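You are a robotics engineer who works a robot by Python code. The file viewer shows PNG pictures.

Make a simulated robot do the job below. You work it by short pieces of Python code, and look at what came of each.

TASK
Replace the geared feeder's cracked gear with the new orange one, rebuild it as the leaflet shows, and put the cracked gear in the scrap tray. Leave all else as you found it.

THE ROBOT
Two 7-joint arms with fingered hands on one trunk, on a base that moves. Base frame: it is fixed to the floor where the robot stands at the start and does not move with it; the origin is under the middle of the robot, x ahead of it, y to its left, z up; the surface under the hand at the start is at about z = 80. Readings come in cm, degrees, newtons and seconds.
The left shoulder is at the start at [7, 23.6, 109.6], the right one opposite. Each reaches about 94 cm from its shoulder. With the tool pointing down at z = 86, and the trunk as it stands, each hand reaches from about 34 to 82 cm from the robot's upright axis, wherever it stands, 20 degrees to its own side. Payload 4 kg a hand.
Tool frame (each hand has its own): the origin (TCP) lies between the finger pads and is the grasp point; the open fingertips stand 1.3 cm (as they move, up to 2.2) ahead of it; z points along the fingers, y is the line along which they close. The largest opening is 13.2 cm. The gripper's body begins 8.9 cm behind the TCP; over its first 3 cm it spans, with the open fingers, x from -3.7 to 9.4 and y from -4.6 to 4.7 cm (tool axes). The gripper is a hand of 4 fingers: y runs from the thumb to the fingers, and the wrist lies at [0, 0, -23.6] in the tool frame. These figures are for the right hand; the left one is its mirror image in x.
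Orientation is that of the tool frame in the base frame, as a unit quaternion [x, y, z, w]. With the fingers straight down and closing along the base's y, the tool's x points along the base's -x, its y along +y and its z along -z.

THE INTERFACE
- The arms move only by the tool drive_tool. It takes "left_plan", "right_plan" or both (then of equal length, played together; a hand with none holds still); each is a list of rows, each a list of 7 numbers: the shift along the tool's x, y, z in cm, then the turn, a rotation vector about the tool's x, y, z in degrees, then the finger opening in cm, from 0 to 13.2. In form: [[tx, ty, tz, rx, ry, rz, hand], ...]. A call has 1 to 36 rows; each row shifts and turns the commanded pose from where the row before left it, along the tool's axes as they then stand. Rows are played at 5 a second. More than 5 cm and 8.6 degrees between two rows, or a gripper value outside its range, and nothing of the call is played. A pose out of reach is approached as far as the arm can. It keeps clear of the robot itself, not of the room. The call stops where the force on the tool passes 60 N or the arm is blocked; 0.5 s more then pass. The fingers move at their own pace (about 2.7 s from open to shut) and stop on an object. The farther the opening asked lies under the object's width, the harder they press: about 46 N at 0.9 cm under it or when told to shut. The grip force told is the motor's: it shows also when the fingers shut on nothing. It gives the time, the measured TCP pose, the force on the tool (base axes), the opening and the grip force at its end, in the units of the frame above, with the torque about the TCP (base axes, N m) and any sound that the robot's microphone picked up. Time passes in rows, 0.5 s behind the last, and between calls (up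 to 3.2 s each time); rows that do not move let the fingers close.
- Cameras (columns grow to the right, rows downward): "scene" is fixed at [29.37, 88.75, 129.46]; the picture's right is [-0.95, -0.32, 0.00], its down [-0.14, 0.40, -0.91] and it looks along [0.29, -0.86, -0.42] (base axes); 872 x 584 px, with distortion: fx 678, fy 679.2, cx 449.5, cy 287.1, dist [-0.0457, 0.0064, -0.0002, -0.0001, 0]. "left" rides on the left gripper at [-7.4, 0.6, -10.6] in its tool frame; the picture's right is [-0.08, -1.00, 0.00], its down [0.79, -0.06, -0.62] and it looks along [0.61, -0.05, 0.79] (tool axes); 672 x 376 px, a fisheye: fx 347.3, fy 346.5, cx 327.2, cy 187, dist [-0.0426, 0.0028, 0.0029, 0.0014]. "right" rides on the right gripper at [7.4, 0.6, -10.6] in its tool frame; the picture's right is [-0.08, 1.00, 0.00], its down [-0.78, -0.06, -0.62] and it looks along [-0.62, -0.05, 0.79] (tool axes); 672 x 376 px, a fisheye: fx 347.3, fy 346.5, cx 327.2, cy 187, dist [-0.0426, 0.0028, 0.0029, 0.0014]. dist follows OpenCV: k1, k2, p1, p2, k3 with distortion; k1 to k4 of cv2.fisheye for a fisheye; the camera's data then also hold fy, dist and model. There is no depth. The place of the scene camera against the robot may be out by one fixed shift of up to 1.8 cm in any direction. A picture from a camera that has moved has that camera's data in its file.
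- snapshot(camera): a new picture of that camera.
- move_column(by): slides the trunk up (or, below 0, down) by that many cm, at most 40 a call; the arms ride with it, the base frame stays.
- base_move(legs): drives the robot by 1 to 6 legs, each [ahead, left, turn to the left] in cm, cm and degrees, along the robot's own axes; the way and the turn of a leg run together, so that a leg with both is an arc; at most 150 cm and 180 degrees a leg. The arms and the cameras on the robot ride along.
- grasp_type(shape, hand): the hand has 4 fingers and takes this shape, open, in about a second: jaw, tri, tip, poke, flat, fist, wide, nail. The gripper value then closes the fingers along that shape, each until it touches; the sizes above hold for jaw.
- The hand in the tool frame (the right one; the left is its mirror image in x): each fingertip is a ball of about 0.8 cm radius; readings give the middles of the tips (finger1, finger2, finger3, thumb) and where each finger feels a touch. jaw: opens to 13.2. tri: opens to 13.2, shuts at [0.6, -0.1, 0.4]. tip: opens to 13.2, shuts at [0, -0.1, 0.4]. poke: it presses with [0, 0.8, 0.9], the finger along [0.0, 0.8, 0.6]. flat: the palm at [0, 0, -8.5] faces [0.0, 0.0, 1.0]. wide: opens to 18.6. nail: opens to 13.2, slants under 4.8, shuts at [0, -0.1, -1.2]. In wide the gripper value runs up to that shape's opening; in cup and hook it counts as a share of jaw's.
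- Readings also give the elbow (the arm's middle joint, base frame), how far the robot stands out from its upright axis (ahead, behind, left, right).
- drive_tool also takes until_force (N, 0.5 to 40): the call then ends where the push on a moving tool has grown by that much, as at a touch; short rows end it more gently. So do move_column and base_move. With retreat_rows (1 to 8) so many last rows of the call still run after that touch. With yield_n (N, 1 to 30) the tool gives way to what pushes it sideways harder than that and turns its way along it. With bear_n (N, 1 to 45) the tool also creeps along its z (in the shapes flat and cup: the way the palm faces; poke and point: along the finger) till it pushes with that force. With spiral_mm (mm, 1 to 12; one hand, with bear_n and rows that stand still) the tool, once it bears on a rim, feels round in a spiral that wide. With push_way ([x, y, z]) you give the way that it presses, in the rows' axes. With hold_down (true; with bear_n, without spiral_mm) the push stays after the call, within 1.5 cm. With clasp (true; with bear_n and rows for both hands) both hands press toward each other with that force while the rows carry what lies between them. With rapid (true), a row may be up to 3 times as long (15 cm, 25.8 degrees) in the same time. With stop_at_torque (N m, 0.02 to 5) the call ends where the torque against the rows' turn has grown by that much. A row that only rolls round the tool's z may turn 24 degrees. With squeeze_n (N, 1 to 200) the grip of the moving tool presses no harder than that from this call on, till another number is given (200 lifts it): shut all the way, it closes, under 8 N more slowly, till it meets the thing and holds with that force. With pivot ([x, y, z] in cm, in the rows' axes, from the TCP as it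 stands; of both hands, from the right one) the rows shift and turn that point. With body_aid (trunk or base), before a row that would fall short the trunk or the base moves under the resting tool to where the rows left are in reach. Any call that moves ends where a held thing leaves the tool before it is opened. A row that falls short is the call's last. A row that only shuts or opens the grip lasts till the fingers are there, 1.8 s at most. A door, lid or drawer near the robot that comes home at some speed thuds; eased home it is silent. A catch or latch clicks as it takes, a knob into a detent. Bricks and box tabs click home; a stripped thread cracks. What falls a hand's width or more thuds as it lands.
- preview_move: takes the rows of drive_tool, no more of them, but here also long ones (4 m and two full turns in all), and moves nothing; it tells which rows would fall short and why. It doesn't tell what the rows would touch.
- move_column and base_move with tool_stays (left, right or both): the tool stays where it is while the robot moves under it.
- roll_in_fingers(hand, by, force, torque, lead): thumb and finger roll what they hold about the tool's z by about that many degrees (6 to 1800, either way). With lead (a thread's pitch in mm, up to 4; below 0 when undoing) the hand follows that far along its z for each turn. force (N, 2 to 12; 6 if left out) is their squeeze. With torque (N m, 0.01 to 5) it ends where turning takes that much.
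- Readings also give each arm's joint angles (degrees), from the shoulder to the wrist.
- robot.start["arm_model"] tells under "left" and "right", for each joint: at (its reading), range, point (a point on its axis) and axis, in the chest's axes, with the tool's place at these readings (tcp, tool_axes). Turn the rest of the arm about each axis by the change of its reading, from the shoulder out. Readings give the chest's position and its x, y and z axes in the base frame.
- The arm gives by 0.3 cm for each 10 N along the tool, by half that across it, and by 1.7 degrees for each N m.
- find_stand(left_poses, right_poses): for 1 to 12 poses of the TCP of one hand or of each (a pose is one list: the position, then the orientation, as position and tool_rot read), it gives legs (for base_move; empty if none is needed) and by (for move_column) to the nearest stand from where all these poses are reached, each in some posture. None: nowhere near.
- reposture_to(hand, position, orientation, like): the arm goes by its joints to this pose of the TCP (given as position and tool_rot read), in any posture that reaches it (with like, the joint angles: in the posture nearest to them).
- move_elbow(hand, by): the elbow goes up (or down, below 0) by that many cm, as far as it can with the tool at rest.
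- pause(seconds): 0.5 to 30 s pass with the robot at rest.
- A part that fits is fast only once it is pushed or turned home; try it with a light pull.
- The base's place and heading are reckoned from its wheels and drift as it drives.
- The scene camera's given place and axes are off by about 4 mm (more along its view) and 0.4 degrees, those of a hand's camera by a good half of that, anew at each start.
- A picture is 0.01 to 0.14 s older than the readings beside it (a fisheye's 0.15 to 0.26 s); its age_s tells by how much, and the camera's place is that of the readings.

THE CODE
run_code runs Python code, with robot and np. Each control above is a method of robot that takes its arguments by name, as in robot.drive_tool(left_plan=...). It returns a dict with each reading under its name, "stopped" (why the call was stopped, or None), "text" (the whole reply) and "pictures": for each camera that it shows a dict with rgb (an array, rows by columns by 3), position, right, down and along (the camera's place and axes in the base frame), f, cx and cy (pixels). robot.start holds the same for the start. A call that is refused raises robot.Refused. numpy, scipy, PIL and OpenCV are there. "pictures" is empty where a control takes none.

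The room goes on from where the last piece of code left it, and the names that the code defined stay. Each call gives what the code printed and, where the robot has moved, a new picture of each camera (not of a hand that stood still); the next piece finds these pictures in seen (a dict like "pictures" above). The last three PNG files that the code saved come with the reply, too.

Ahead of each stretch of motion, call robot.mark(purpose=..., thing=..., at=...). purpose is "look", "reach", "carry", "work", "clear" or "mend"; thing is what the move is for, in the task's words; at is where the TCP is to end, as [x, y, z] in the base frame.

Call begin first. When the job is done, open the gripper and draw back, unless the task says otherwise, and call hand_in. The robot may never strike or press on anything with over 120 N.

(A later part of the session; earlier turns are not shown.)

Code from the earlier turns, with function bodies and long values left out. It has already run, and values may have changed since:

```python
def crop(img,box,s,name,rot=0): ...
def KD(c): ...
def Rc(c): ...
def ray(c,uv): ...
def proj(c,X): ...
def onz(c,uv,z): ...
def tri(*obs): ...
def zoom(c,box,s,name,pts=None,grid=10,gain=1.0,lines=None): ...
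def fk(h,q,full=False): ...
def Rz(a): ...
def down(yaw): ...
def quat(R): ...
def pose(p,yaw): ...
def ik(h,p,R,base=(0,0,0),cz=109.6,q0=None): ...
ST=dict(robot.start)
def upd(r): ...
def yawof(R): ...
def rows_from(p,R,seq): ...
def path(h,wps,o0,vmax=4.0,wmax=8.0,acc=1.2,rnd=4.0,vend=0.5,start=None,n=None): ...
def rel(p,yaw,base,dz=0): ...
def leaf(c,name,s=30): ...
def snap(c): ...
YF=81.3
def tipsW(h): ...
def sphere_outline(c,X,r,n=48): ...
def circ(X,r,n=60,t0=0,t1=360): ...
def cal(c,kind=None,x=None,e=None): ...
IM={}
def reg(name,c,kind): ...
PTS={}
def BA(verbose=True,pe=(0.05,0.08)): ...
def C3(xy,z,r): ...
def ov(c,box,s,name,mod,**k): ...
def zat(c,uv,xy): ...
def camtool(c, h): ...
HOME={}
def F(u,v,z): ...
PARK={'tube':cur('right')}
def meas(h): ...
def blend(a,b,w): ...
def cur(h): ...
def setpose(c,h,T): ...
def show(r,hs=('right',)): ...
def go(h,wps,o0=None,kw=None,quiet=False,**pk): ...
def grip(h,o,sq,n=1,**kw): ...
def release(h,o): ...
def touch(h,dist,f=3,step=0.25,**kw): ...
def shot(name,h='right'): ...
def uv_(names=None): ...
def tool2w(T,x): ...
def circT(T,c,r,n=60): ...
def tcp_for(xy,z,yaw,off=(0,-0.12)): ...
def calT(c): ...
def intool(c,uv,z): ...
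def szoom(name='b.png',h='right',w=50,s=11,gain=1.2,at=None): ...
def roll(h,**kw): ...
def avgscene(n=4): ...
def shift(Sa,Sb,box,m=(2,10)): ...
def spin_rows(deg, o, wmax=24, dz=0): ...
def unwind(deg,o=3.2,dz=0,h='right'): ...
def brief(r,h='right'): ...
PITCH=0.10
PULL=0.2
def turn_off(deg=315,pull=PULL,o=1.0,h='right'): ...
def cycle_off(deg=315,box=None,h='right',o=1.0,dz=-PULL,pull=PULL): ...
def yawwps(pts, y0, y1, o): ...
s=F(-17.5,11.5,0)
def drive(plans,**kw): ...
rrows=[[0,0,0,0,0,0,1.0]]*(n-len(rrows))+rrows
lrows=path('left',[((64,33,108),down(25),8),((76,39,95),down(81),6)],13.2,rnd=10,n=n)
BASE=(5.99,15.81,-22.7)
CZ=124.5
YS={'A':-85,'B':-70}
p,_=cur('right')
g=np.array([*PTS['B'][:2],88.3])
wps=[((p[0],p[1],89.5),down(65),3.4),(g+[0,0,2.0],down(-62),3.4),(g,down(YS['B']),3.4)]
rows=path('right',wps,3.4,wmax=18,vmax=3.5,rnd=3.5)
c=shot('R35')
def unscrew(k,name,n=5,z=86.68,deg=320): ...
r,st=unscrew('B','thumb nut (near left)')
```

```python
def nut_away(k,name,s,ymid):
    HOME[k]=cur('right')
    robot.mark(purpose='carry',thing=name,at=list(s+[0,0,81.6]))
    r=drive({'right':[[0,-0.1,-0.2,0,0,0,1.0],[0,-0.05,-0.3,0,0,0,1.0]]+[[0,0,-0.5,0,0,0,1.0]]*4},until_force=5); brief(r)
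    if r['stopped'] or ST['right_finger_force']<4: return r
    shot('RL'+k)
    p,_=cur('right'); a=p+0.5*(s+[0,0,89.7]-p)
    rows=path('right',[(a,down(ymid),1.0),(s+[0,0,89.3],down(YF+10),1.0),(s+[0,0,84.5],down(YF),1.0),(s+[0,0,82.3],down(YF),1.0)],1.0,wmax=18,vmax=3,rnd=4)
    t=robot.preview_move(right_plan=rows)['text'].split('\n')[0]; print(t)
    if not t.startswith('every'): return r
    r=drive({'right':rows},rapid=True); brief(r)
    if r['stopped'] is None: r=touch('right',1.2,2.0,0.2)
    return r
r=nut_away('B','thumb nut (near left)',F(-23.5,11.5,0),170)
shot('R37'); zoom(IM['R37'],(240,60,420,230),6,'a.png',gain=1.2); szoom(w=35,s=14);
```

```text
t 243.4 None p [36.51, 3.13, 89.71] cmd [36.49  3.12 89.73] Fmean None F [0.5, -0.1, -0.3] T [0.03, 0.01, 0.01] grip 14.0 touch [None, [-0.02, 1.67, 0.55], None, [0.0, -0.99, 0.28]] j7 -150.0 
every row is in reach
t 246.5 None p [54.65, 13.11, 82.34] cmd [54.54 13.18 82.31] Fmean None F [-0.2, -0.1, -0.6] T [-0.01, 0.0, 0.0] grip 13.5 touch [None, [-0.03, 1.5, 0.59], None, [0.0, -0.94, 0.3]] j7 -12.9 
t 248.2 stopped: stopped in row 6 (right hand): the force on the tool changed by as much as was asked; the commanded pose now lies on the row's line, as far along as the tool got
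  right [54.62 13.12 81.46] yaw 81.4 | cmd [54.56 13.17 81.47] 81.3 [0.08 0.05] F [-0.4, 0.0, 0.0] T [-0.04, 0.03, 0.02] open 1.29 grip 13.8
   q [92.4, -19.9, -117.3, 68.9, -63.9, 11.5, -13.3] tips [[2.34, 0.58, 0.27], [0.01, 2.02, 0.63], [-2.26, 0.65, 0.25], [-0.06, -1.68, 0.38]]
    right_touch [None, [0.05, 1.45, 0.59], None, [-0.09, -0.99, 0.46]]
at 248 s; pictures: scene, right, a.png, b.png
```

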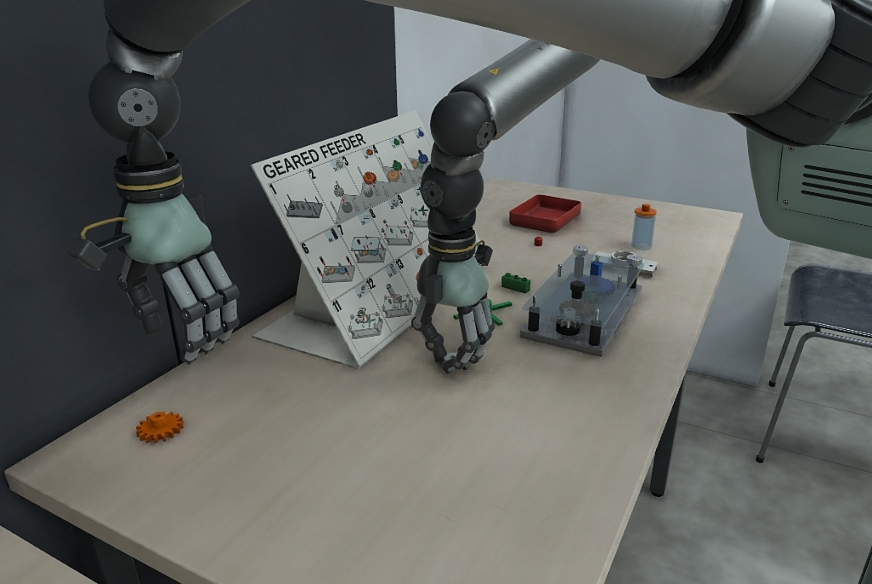

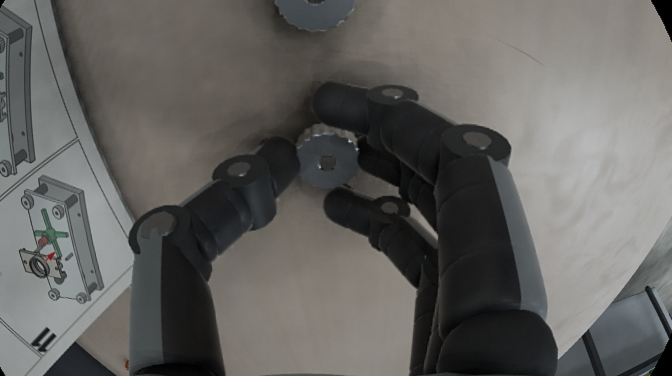

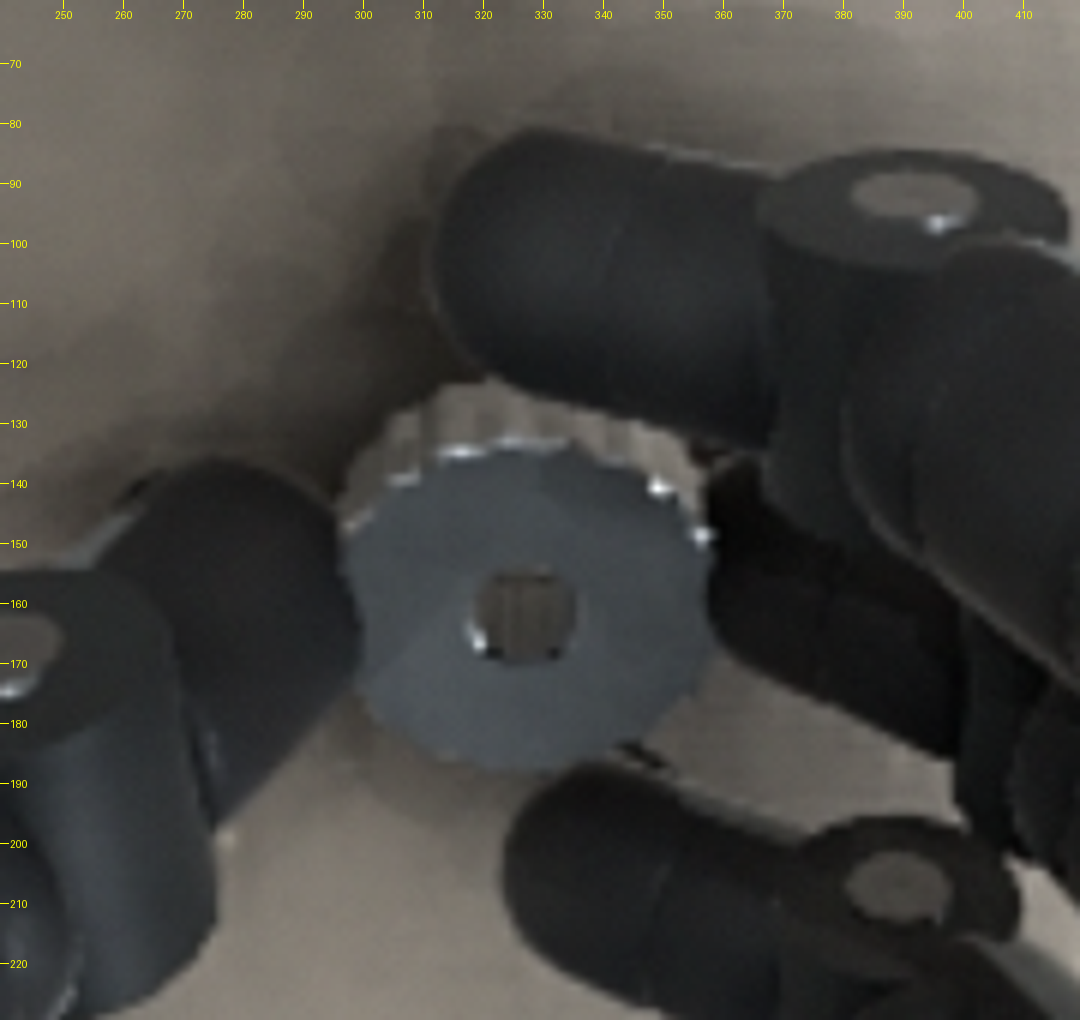

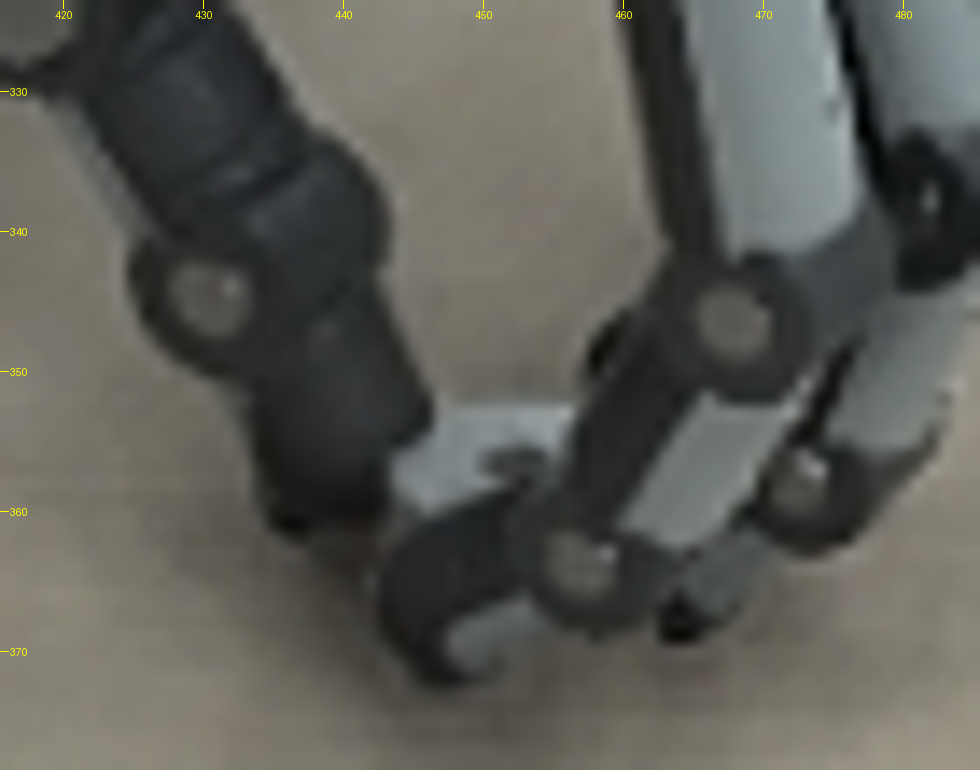

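```python
def to_nut(k,name,ys,prev,pname,ymid):
    PARK[prev]=cur('right')
    robot.mark(purpose='clear',thing=pname,at=list(PARK[prev][0]))
    r=drive({'right':[[0,0,0,0,0,0,3.4]]}); brief(r); shot('R'+prev+'p'); zoom(IM['R'+prev+'p'],(240,60,420,230),4,'b.png',gain=1.2)
    p,_=cur('right'); g=np.array([*PTS[k][:2],88.3]); YS[k]=ys
    robot.mark(purpose='reach',thing=name,at=[g[0],g[1],86.7])
    a=np.array([p[0],p[1],90.5]); b=g+[0,0,2.3]
    wps=[(a,down(70),3.4),((a+b)/2,down(ymid),3.4),(b,down(ys+6),3.4),(g,down(ys),3.4)]
    rows=path('right',wps,3.4,wmax=18,vmax=4,rnd=3.5); t=robot.preview_move(right_plan=rows)['text'].split('\n')[0]; print(t)
    if not t.startswith('every'): return
    r=drive({'right':rows},rapid=True); show(r)
    r=upd(robot.pause(seconds=0.5))
    c=shot('Rh'+k); ov(c,(240,60,420,230),6,'a.png',[C3(PTS[k],86.52,1.2),C3(PTS[k],86.52,0.35)],gain=1.2)
to_nut('C','thumb nut (far right)',-110,'B','thumb nut (near left)',-18)
```

```text
t 249.8 None p [54.62, 13.12, 81.47] cmd [54.56 13.17 81.47] Fmean [0.19, -0.22, -0.03] F [-1.0, 0.2, 0.9] T [-0.03, -0.01, -0.01] grip 0.0 touch None j7 -13.3 
every row is in reach
t 253.2 stopped: None
  right [ 42.63 -19.66  88.47] yaw -110.4 | cmd [ 42.57 -19.51  88.33] -110.1 [-0.02  0.06] F [0.0, -0.7, 0.1] T [0.0, -0.01, -0.01] open 3.28 grip 0.1
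   q [102.4, 37.8, -115.0, 112.7, -70.1, 2.5, 160.7] tips [[2.32, 2.52, 0.45], [0.06, 2.5, 0.51], [-2.28, 2.35, 0.53], [0.02, -2.68, 0.35]]
at 254 s; pictures: scene, right, b.png, a.png
```

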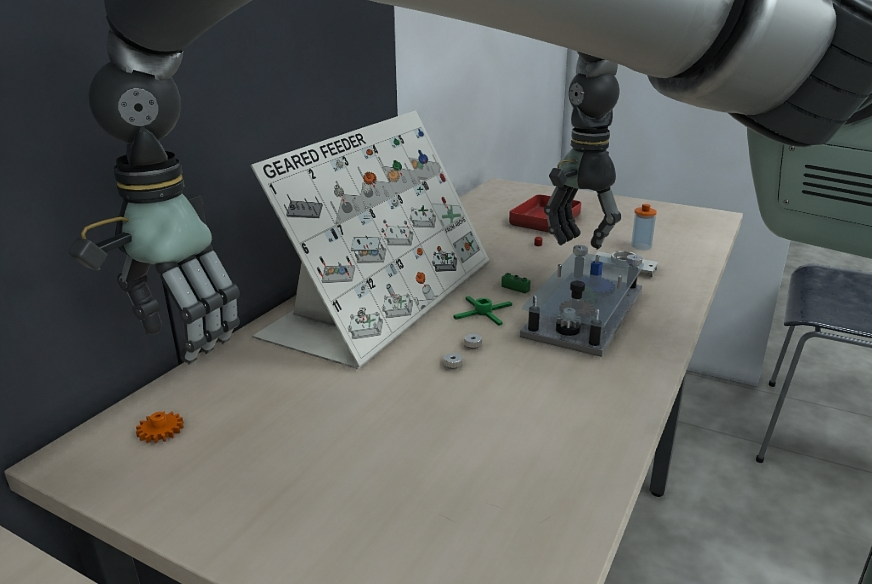

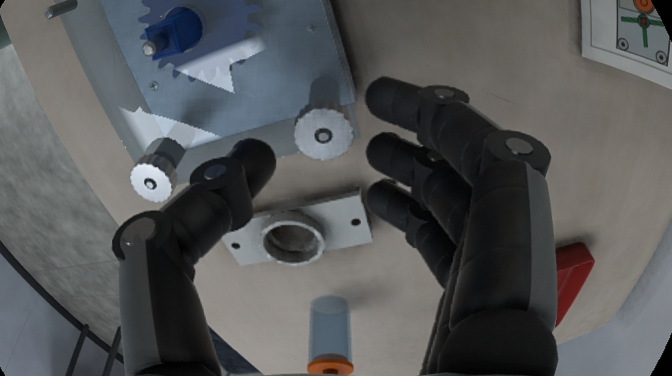

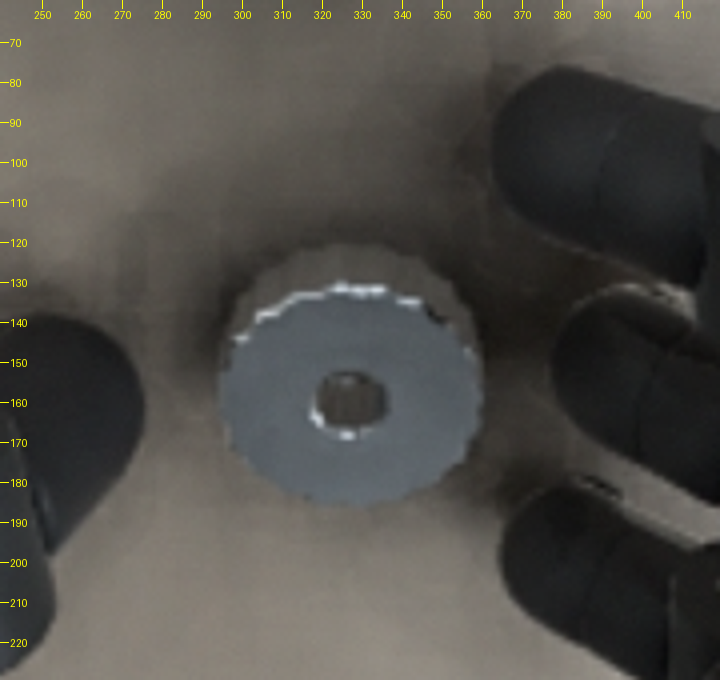

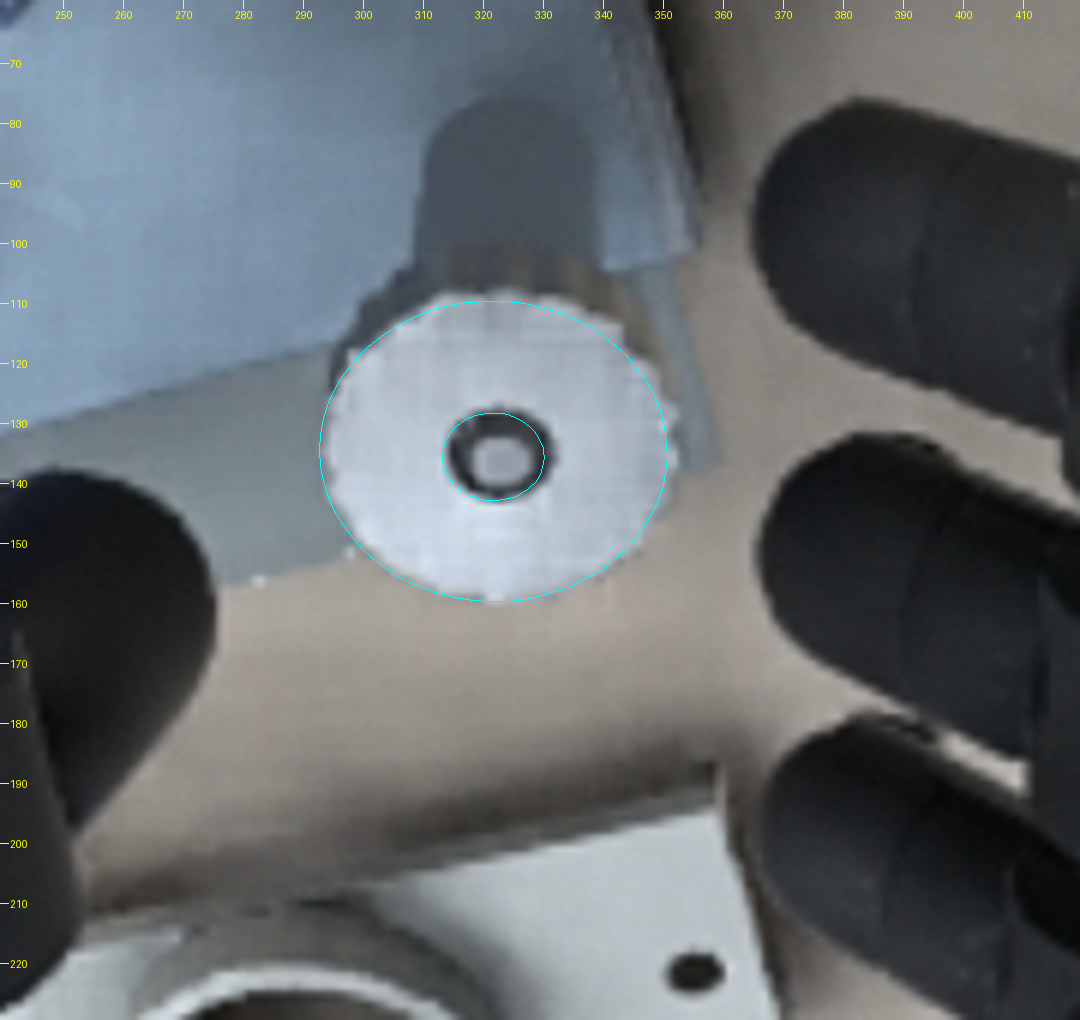

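```python
r,st=unscrew('C','thumb nut (far right)'); print(st)
shot('R38'); zoom(IM['R38'],(240,60,420,230),6,'a.png',gain=1.0); szoom(w=35,s=14);
```

```text
t 254.8 None p [42.55, -19.4, 86.76] cmd [ 42.57 -19.49  86.69] Fmean None F [-0.2, 0.3, -0.1] T [0.01, -0.01, 0.0] grip 0.0 touch None j7 160.1 
t 259.9 None p [42.5, -19.41, 86.87] cmd [ 42.56 -19.47  86.8 ] Fmean None F [-0.6, 5.0, -0.3] T [0.02, 0.0, -0.03] grip 14.0 touch [None, [-0.05, 1.5, 0.56], None, [-0.1, -1.0, 0.31]] j7 -156.7 
t 270.4 None p [42.51, -19.32, 86.89] cmd [ 42.54 -19.45  86.87] Fmean None F [0.5, 3.2, -0.1] T [-0.07, -0.01, -0.03] grip 13.7 touch [None, [0.0, 1.52, 0.57], None, [0.03, -1.03, 0.25]] j7 -156.9 
t 280.1 None p [42.54, -19.39, 87.02] cmd [ 42.54 -19.45  86.95] Fmean None F [0.1, 2.5, 0.0] T [-0.01, -0.03, -0.03] grip 13.9 touch [None, [0.02, 1.54, 0.57], None, [0.05, -1.03, 0.28]] j7 -156.3 
t 290.0 None p [42.54, -19.39, 87.13] cmd [ 42.57 -19.47  87.03] Fmean None F [1.0, 3.1, -0.3] T [-0.04, -0.03, -0.01] grip 13.9 touch [None, [0.12, 1.44, 0.65], None, [-0.06, -1.0, 0.3]] j7 -156.6 
t 300.1 None p [42.44, -19.4, 87.23] cmd [ 42.55 -19.46  87.29] Fmean [-0.72, 2.66, -0.49] F [-1.1, 2.4, -0.9] T [0.01, 0.02, 0.01] grip 14.0 touch [None, [-0.05, 1.47, 0.64], None, [0.17, -0.88, 0.35]] j7 -156.7 
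free
at 300 s; pictures: scene, right, a.png, b.png
```

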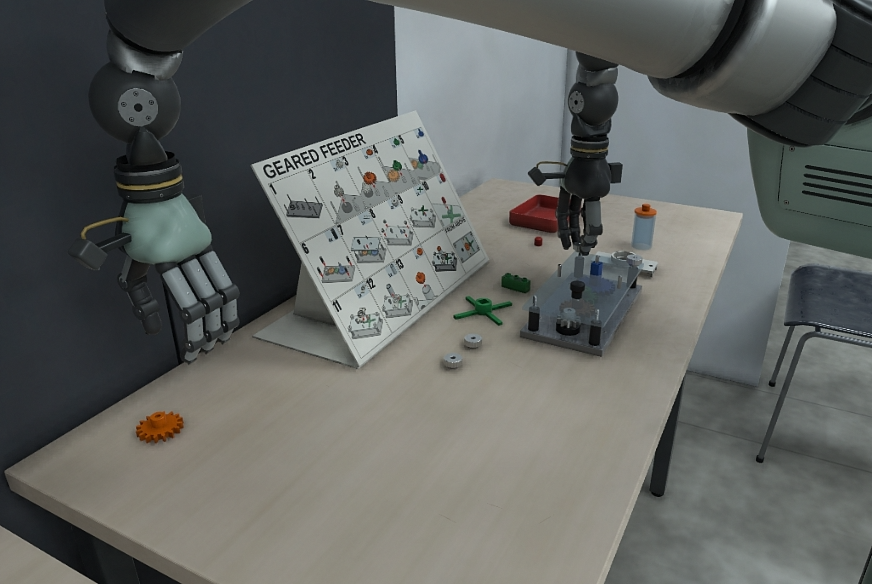

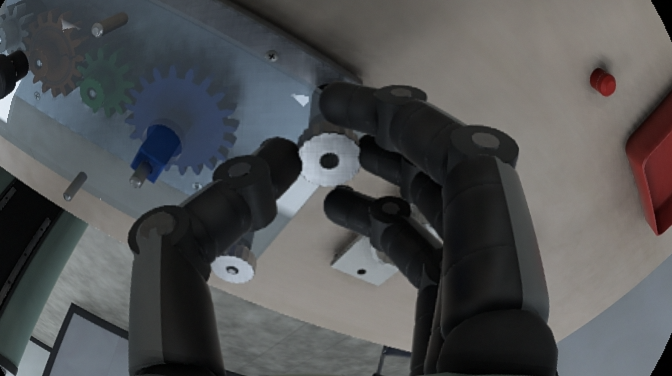

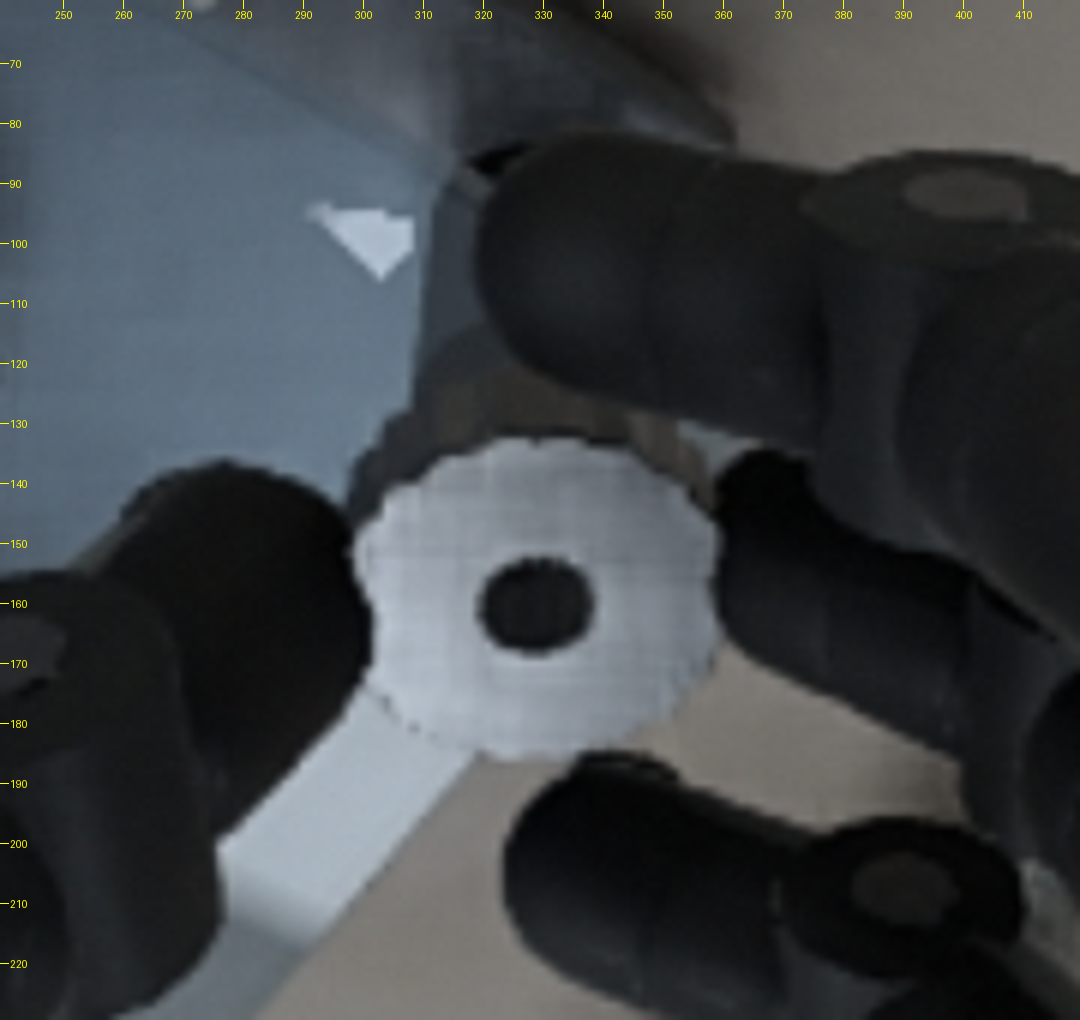

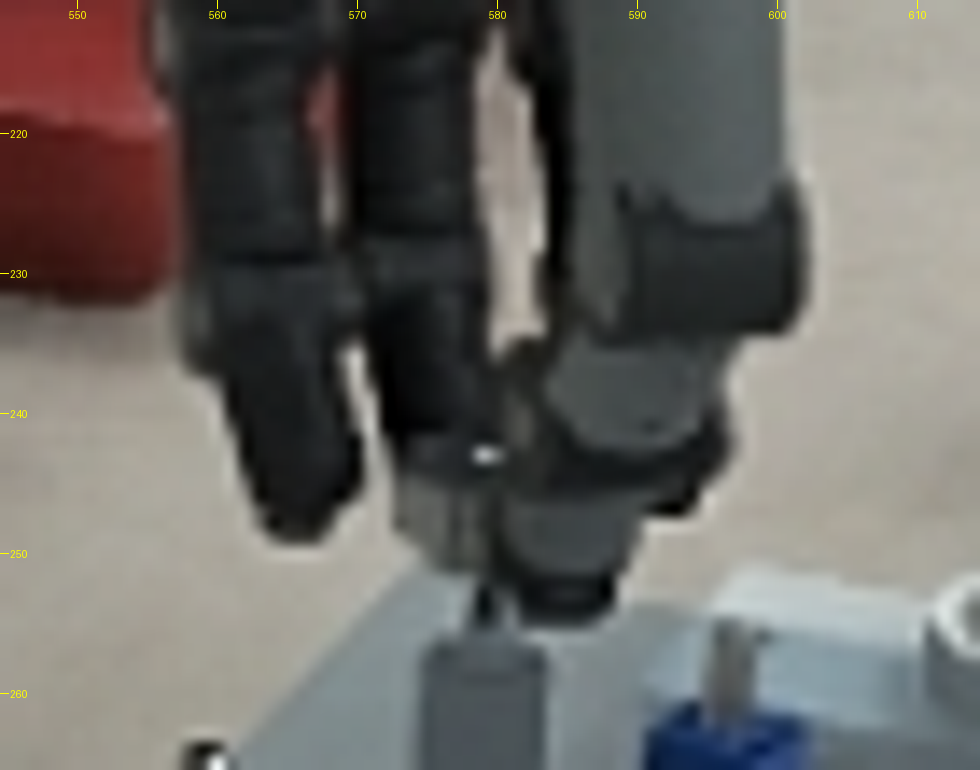

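```python
r=nut_away('C','thumb nut (far right)',F(16.5,13,0),150)
shot('R39'); zoom(IM['R39'],(240,60,420,230),4,'c.png',gain=1.2)
if r['stopped'] and 'force on the tool changed' in r['stopped'] and 81.2<cur('right')[0][2]<81.9:
    to_nut('D','thumb nut (near right)',-101,'C','thumb nut (far right)',-14)
```

```text
t 301.8 None p [42.43, -19.38, 89.89] cmd [ 42.47 -19.34  89.81] Fmean None F [0.3, 0.7, 0.1] T [0.01, -0.01, -0.01] grip 13.7 touch [None, [0.02, 1.57, 0.58], None, [0.02, -0.96, 0.33]] j7 -155.6 
every row is in reach
t 304.5 None p [50.09, -26.55, 82.35] cmd [ 49.98 -26.57  82.31] Fmean None F [-0.1, -0.7, -0.2] T [-0.02, -0.02, 0.01] grip 13.4 touch [None, [-0.04, 1.62, 0.62], None, [0.14, -0.9, 0.27]] j7 -50.0 
t 306.2 stopped: stopped in row 6 (right hand): the force on the tool changed by as much as was asked; the commanded pose now lies on the row's line, as far along as the tool got
  right [ 50.07 -26.65  81.5 ] yaw 81.5 | cmd [ 49.99 -26.59  81.51] 81.4 [ 0.07 -0.03] F [0.3, 0.5, 0.1] T [0.01, 0.0, -0.03] open 1.5 grip 13.9
   q [93.3, 32.3, -116.9, 85.9, -64.9, 4.1, -50.3] tips [[2.32, 0.94, 0.32], [-0.01, 2.05, 0.59], [-2.27, 0.64, 0.25], [-0.02, -1.67, 0.27]]
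    right_touch [None, [0.06, 1.57, 0.55], None, [0.17, -0.87, 0.35]]
t 307.8 None p [50.07, -26.65, 81.52] cmd [ 49.99 -26.59  81.51] Fmean [-0.16, -0.1, 0.1] F [0.3, 0.5, 0.7] T [-0.01, 0.01, 0.01] grip 0.0 touch None j7 -50.3 
every row is in reach
t 311.3 stopped: None
  right [ 33.35 -18.25  88.22] yaw -100.9 | cmd [ 33.47 -18.1   88.29] -101.0 [-0.03  0.  ] F [0.2, -0.9, 0.0] T [0.01, 0.01, 0.0] open 3.46 grip 0.0
   q [102.9, 46.0, -116.5, 131.0, -71.2, -4.1, 160.3] tips [[2.34, 2.48, 0.56], [-0.01, 2.52, 0.44], [-2.3, 2.35, 0.46], [-0.1, -2.78, 0.27]]
at 312 s; pictures: scene, right, c.png, b.png, a.png
```

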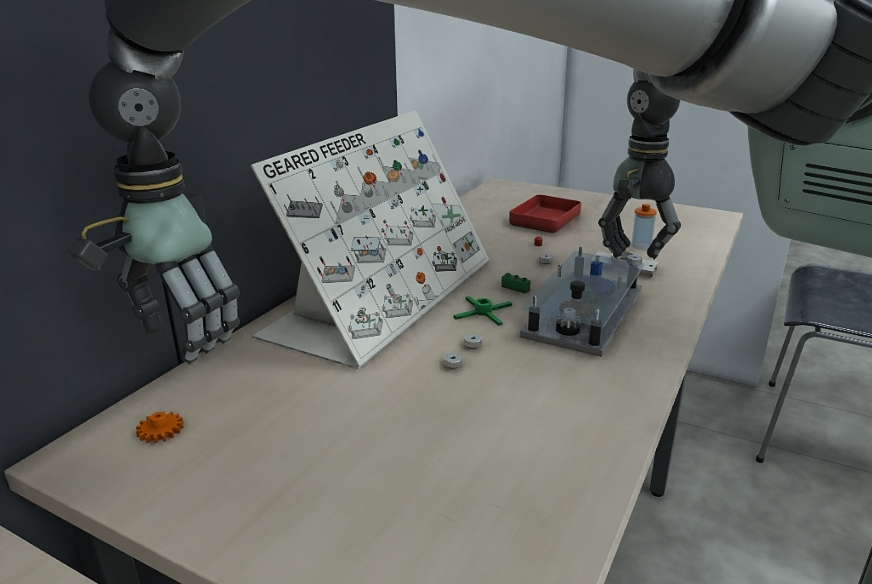

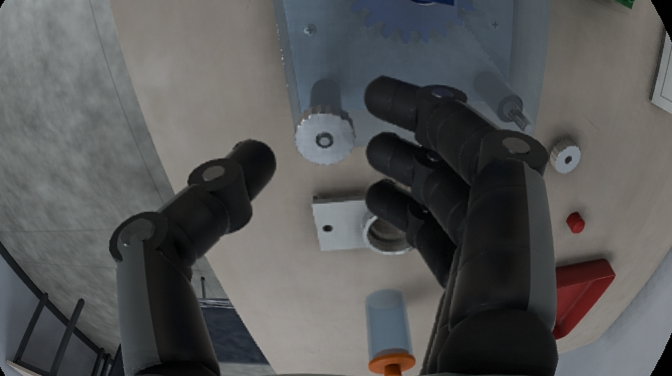

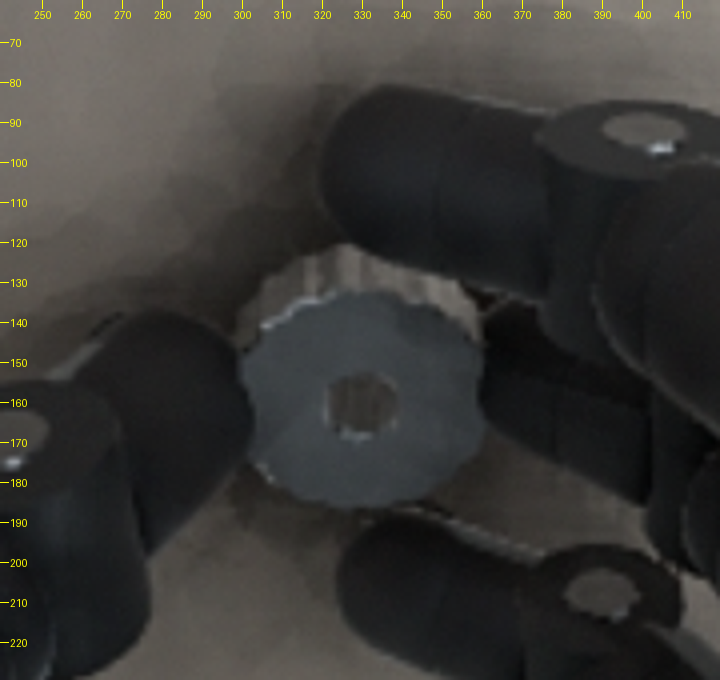

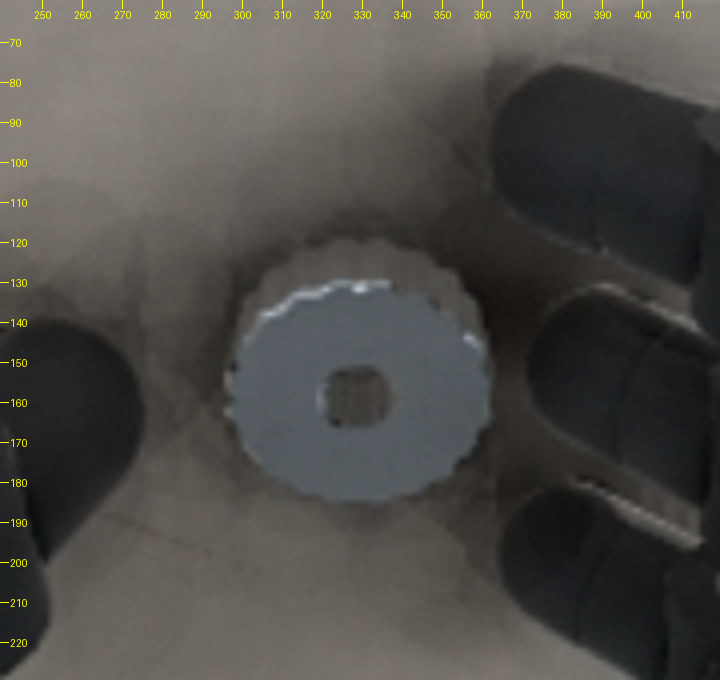

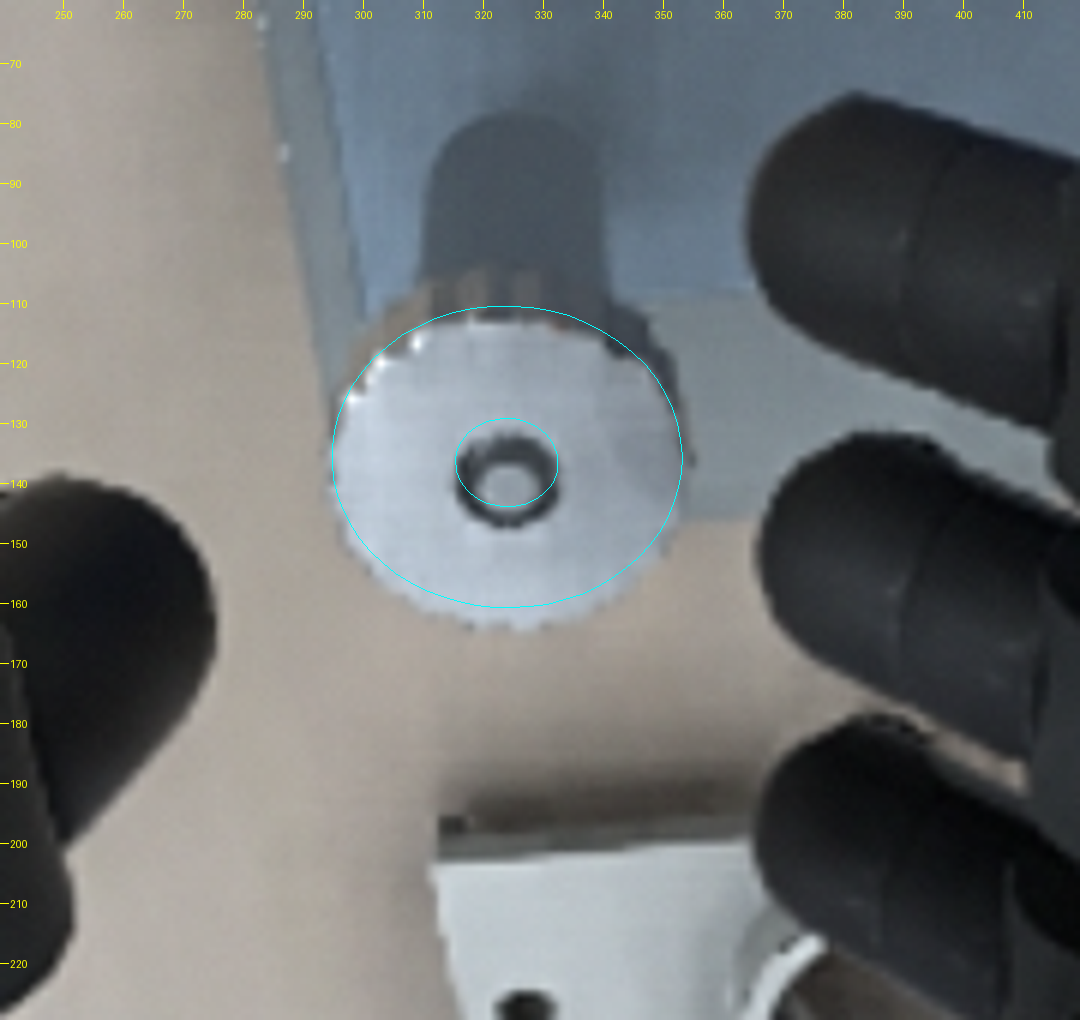

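```python
r,st=unscrew('D','thumb nut (near right)'); print(st)
shot('R40'); zoom(IM['R40'],(240,60,420,230),6,'a.png',gain=1.0); szoom(w=35,s=14);
```

```text
t 312.9 None p [33.45, -18.25, 86.75] cmd [ 33.46 -18.13  86.69] Fmean None F [0.6, 0.0, -0.3] T [0.0, -0.04, -0.03] grip 0.1 touch None j7 159.2 
t 317.9 None p [33.41, -17.95, 86.79] cmd [ 33.46 -18.1   86.78] Fmean None F [-1.3, 3.2, 1.2] T [-0.03, 0.0, -0.02] grip 13.5 touch [None, [-0.01, 1.52, 0.66], None, [0.0, -1.01, 0.3]] j7 -159.3 
t 328.0 None p [33.53, -18.0, 86.71] cmd [ 33.47 -18.09  86.82] Fmean None F [0.8, 3.7, 1.5] T [-0.04, -0.03, 0.0] grip 13.6 touch [None, [0.05, 1.4, 0.64], None, [-0.03, -0.99, 0.29]] j7 -159.0 
t 337.7 None p [33.4, -17.97, 86.92] cmd [ 33.47 -18.07  86.89] Fmean None F [-1.4, 3.1, 0.0] T [-0.05, -0.02, 0.01] grip 13.9 touch [None, [-0.02, 1.44, 0.7], None, [0.04, -0.97, 0.24]] j7 -158.7 
t 347.3 None p [33.45, -18.02, 87.02] cmd [ 33.46 -18.09  86.97] Fmean None F [-1.3, 3.0, 0.0] T [-0.04, 0.04, -0.03] grip 14.2 touch [None, [-0.03, 1.49, 0.6], None, [-0.01, -0.98, 0.36]] j7 -159.4 
t 357.5 None p [33.46, -17.95, 87.14] cmd [ 33.47 -18.09  87.23] Fmean [-1.44, 2.2, -0.57] F [-1.3, 2.2, 0.7] T [0.01, 0.01, 0.0] grip 14.7 touch [None, [0.01, 1.47, 0.59], None, [0.0, -0.96, 0.3]] j7 -158.9 
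free
at 358 s; pictures: scene, right, a.png, b.png
```

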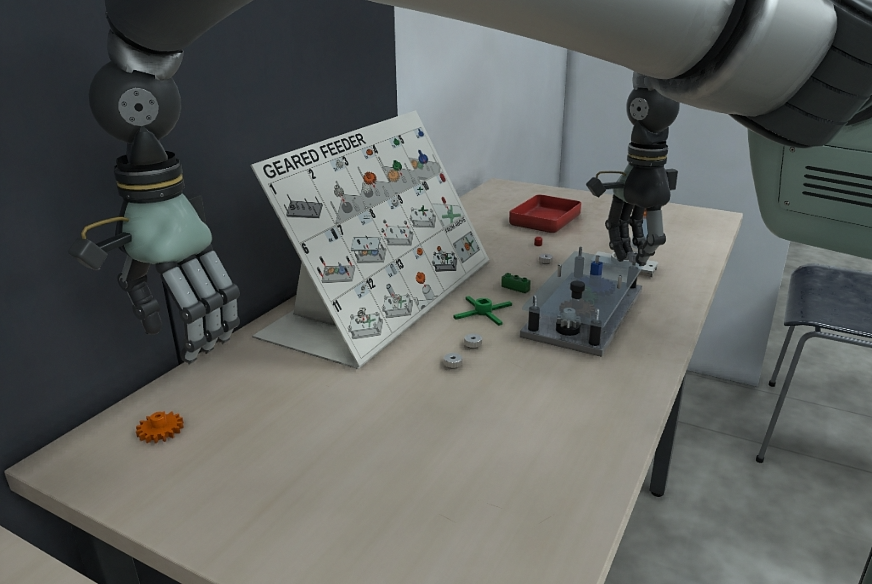

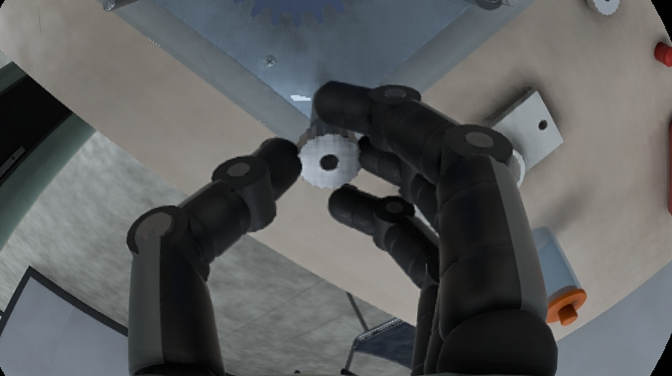

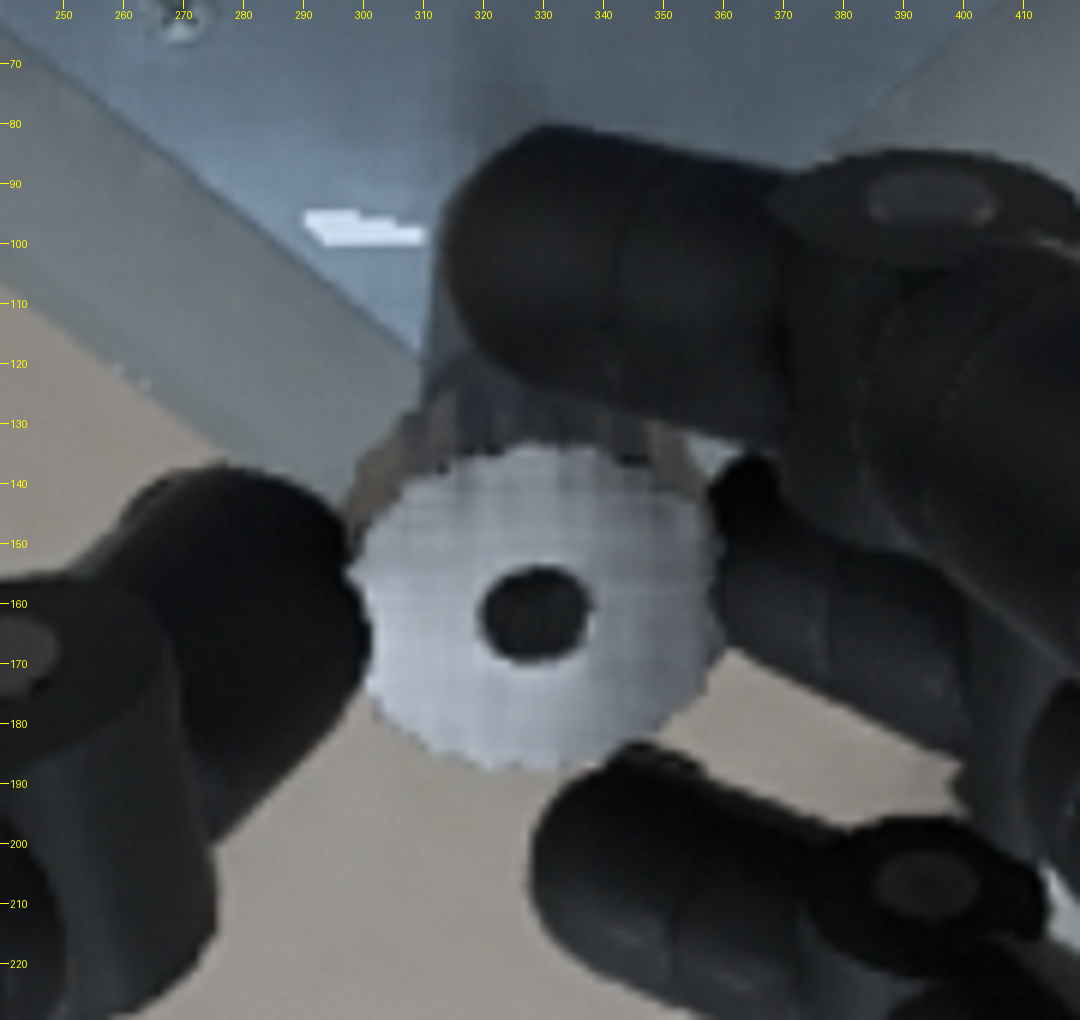

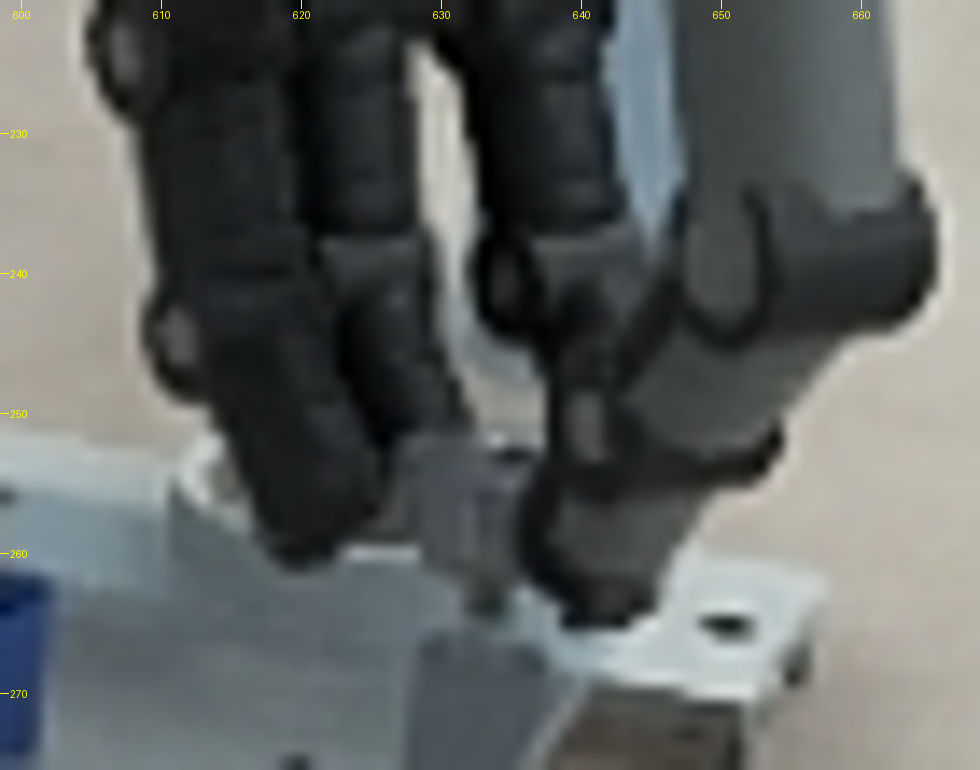

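```python
r=nut_away('D','thumb nut (near right)',F(22.5,11,0),155)
shot('R41'); zoom(IM['R41'],(240,60,420,230),5,'c.png',gain=1.2)
L2=shot('L2','left'); zoom(L2,(365,25,460,115),10,'a.png',gain=1.2)
```

```text
t 359.1 None p [33.46, -17.97, 89.77] cmd [ 33.4  -17.97  89.73] Fmean None F [-0.2, 0.4, 0.1] T [0.0, -0.02, -0.01] grip 14.4 touch [None, [0.05, 1.52, 0.66], None, [-0.01, -0.89, 0.35]] j7 -157.4 
every row is in reach
t 361.8 None p [47.05, -32.26, 82.39] cmd [ 47.07 -32.21  82.32] Fmean None F [-0.1, 1.1, -0.3] T [0.01, -0.03, -0.01] grip 13.8 touch [None, [0.06, 1.49, 0.62], None, [-0.04, -0.91, 0.32]] j7 -56.5 
t 363.4 stopped: stopped in row 6 (right hand): the force on the tool changed by as much as was asked; the commanded pose now lies on the row's line, as far along as the tool got
  right [ 47.09 -32.29  81.61] yaw 81.4 | cmd [ 47.07 -32.23  81.61] 81.3 [ 0.07 -0.03] F [0.3, 0.3, -0.3] T [-0.01, 0.01, 0.02] open 1.22 grip 10.4
   q [94.1, 40.0, -117.8, 87.0, -64.7, 4.0, -56.9] tips [[2.33, 0.68, 0.28], [0.03, 1.99, 0.52], [-2.28, 0.77, 0.39], [-0.04, -1.69, 0.41]]
    right_touch [None, [-0.01, 1.53, 0.58], None, [-0.04, -0.95, 0.38]]
at 363 s; pictures: scene, right, c.png, a.png
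```

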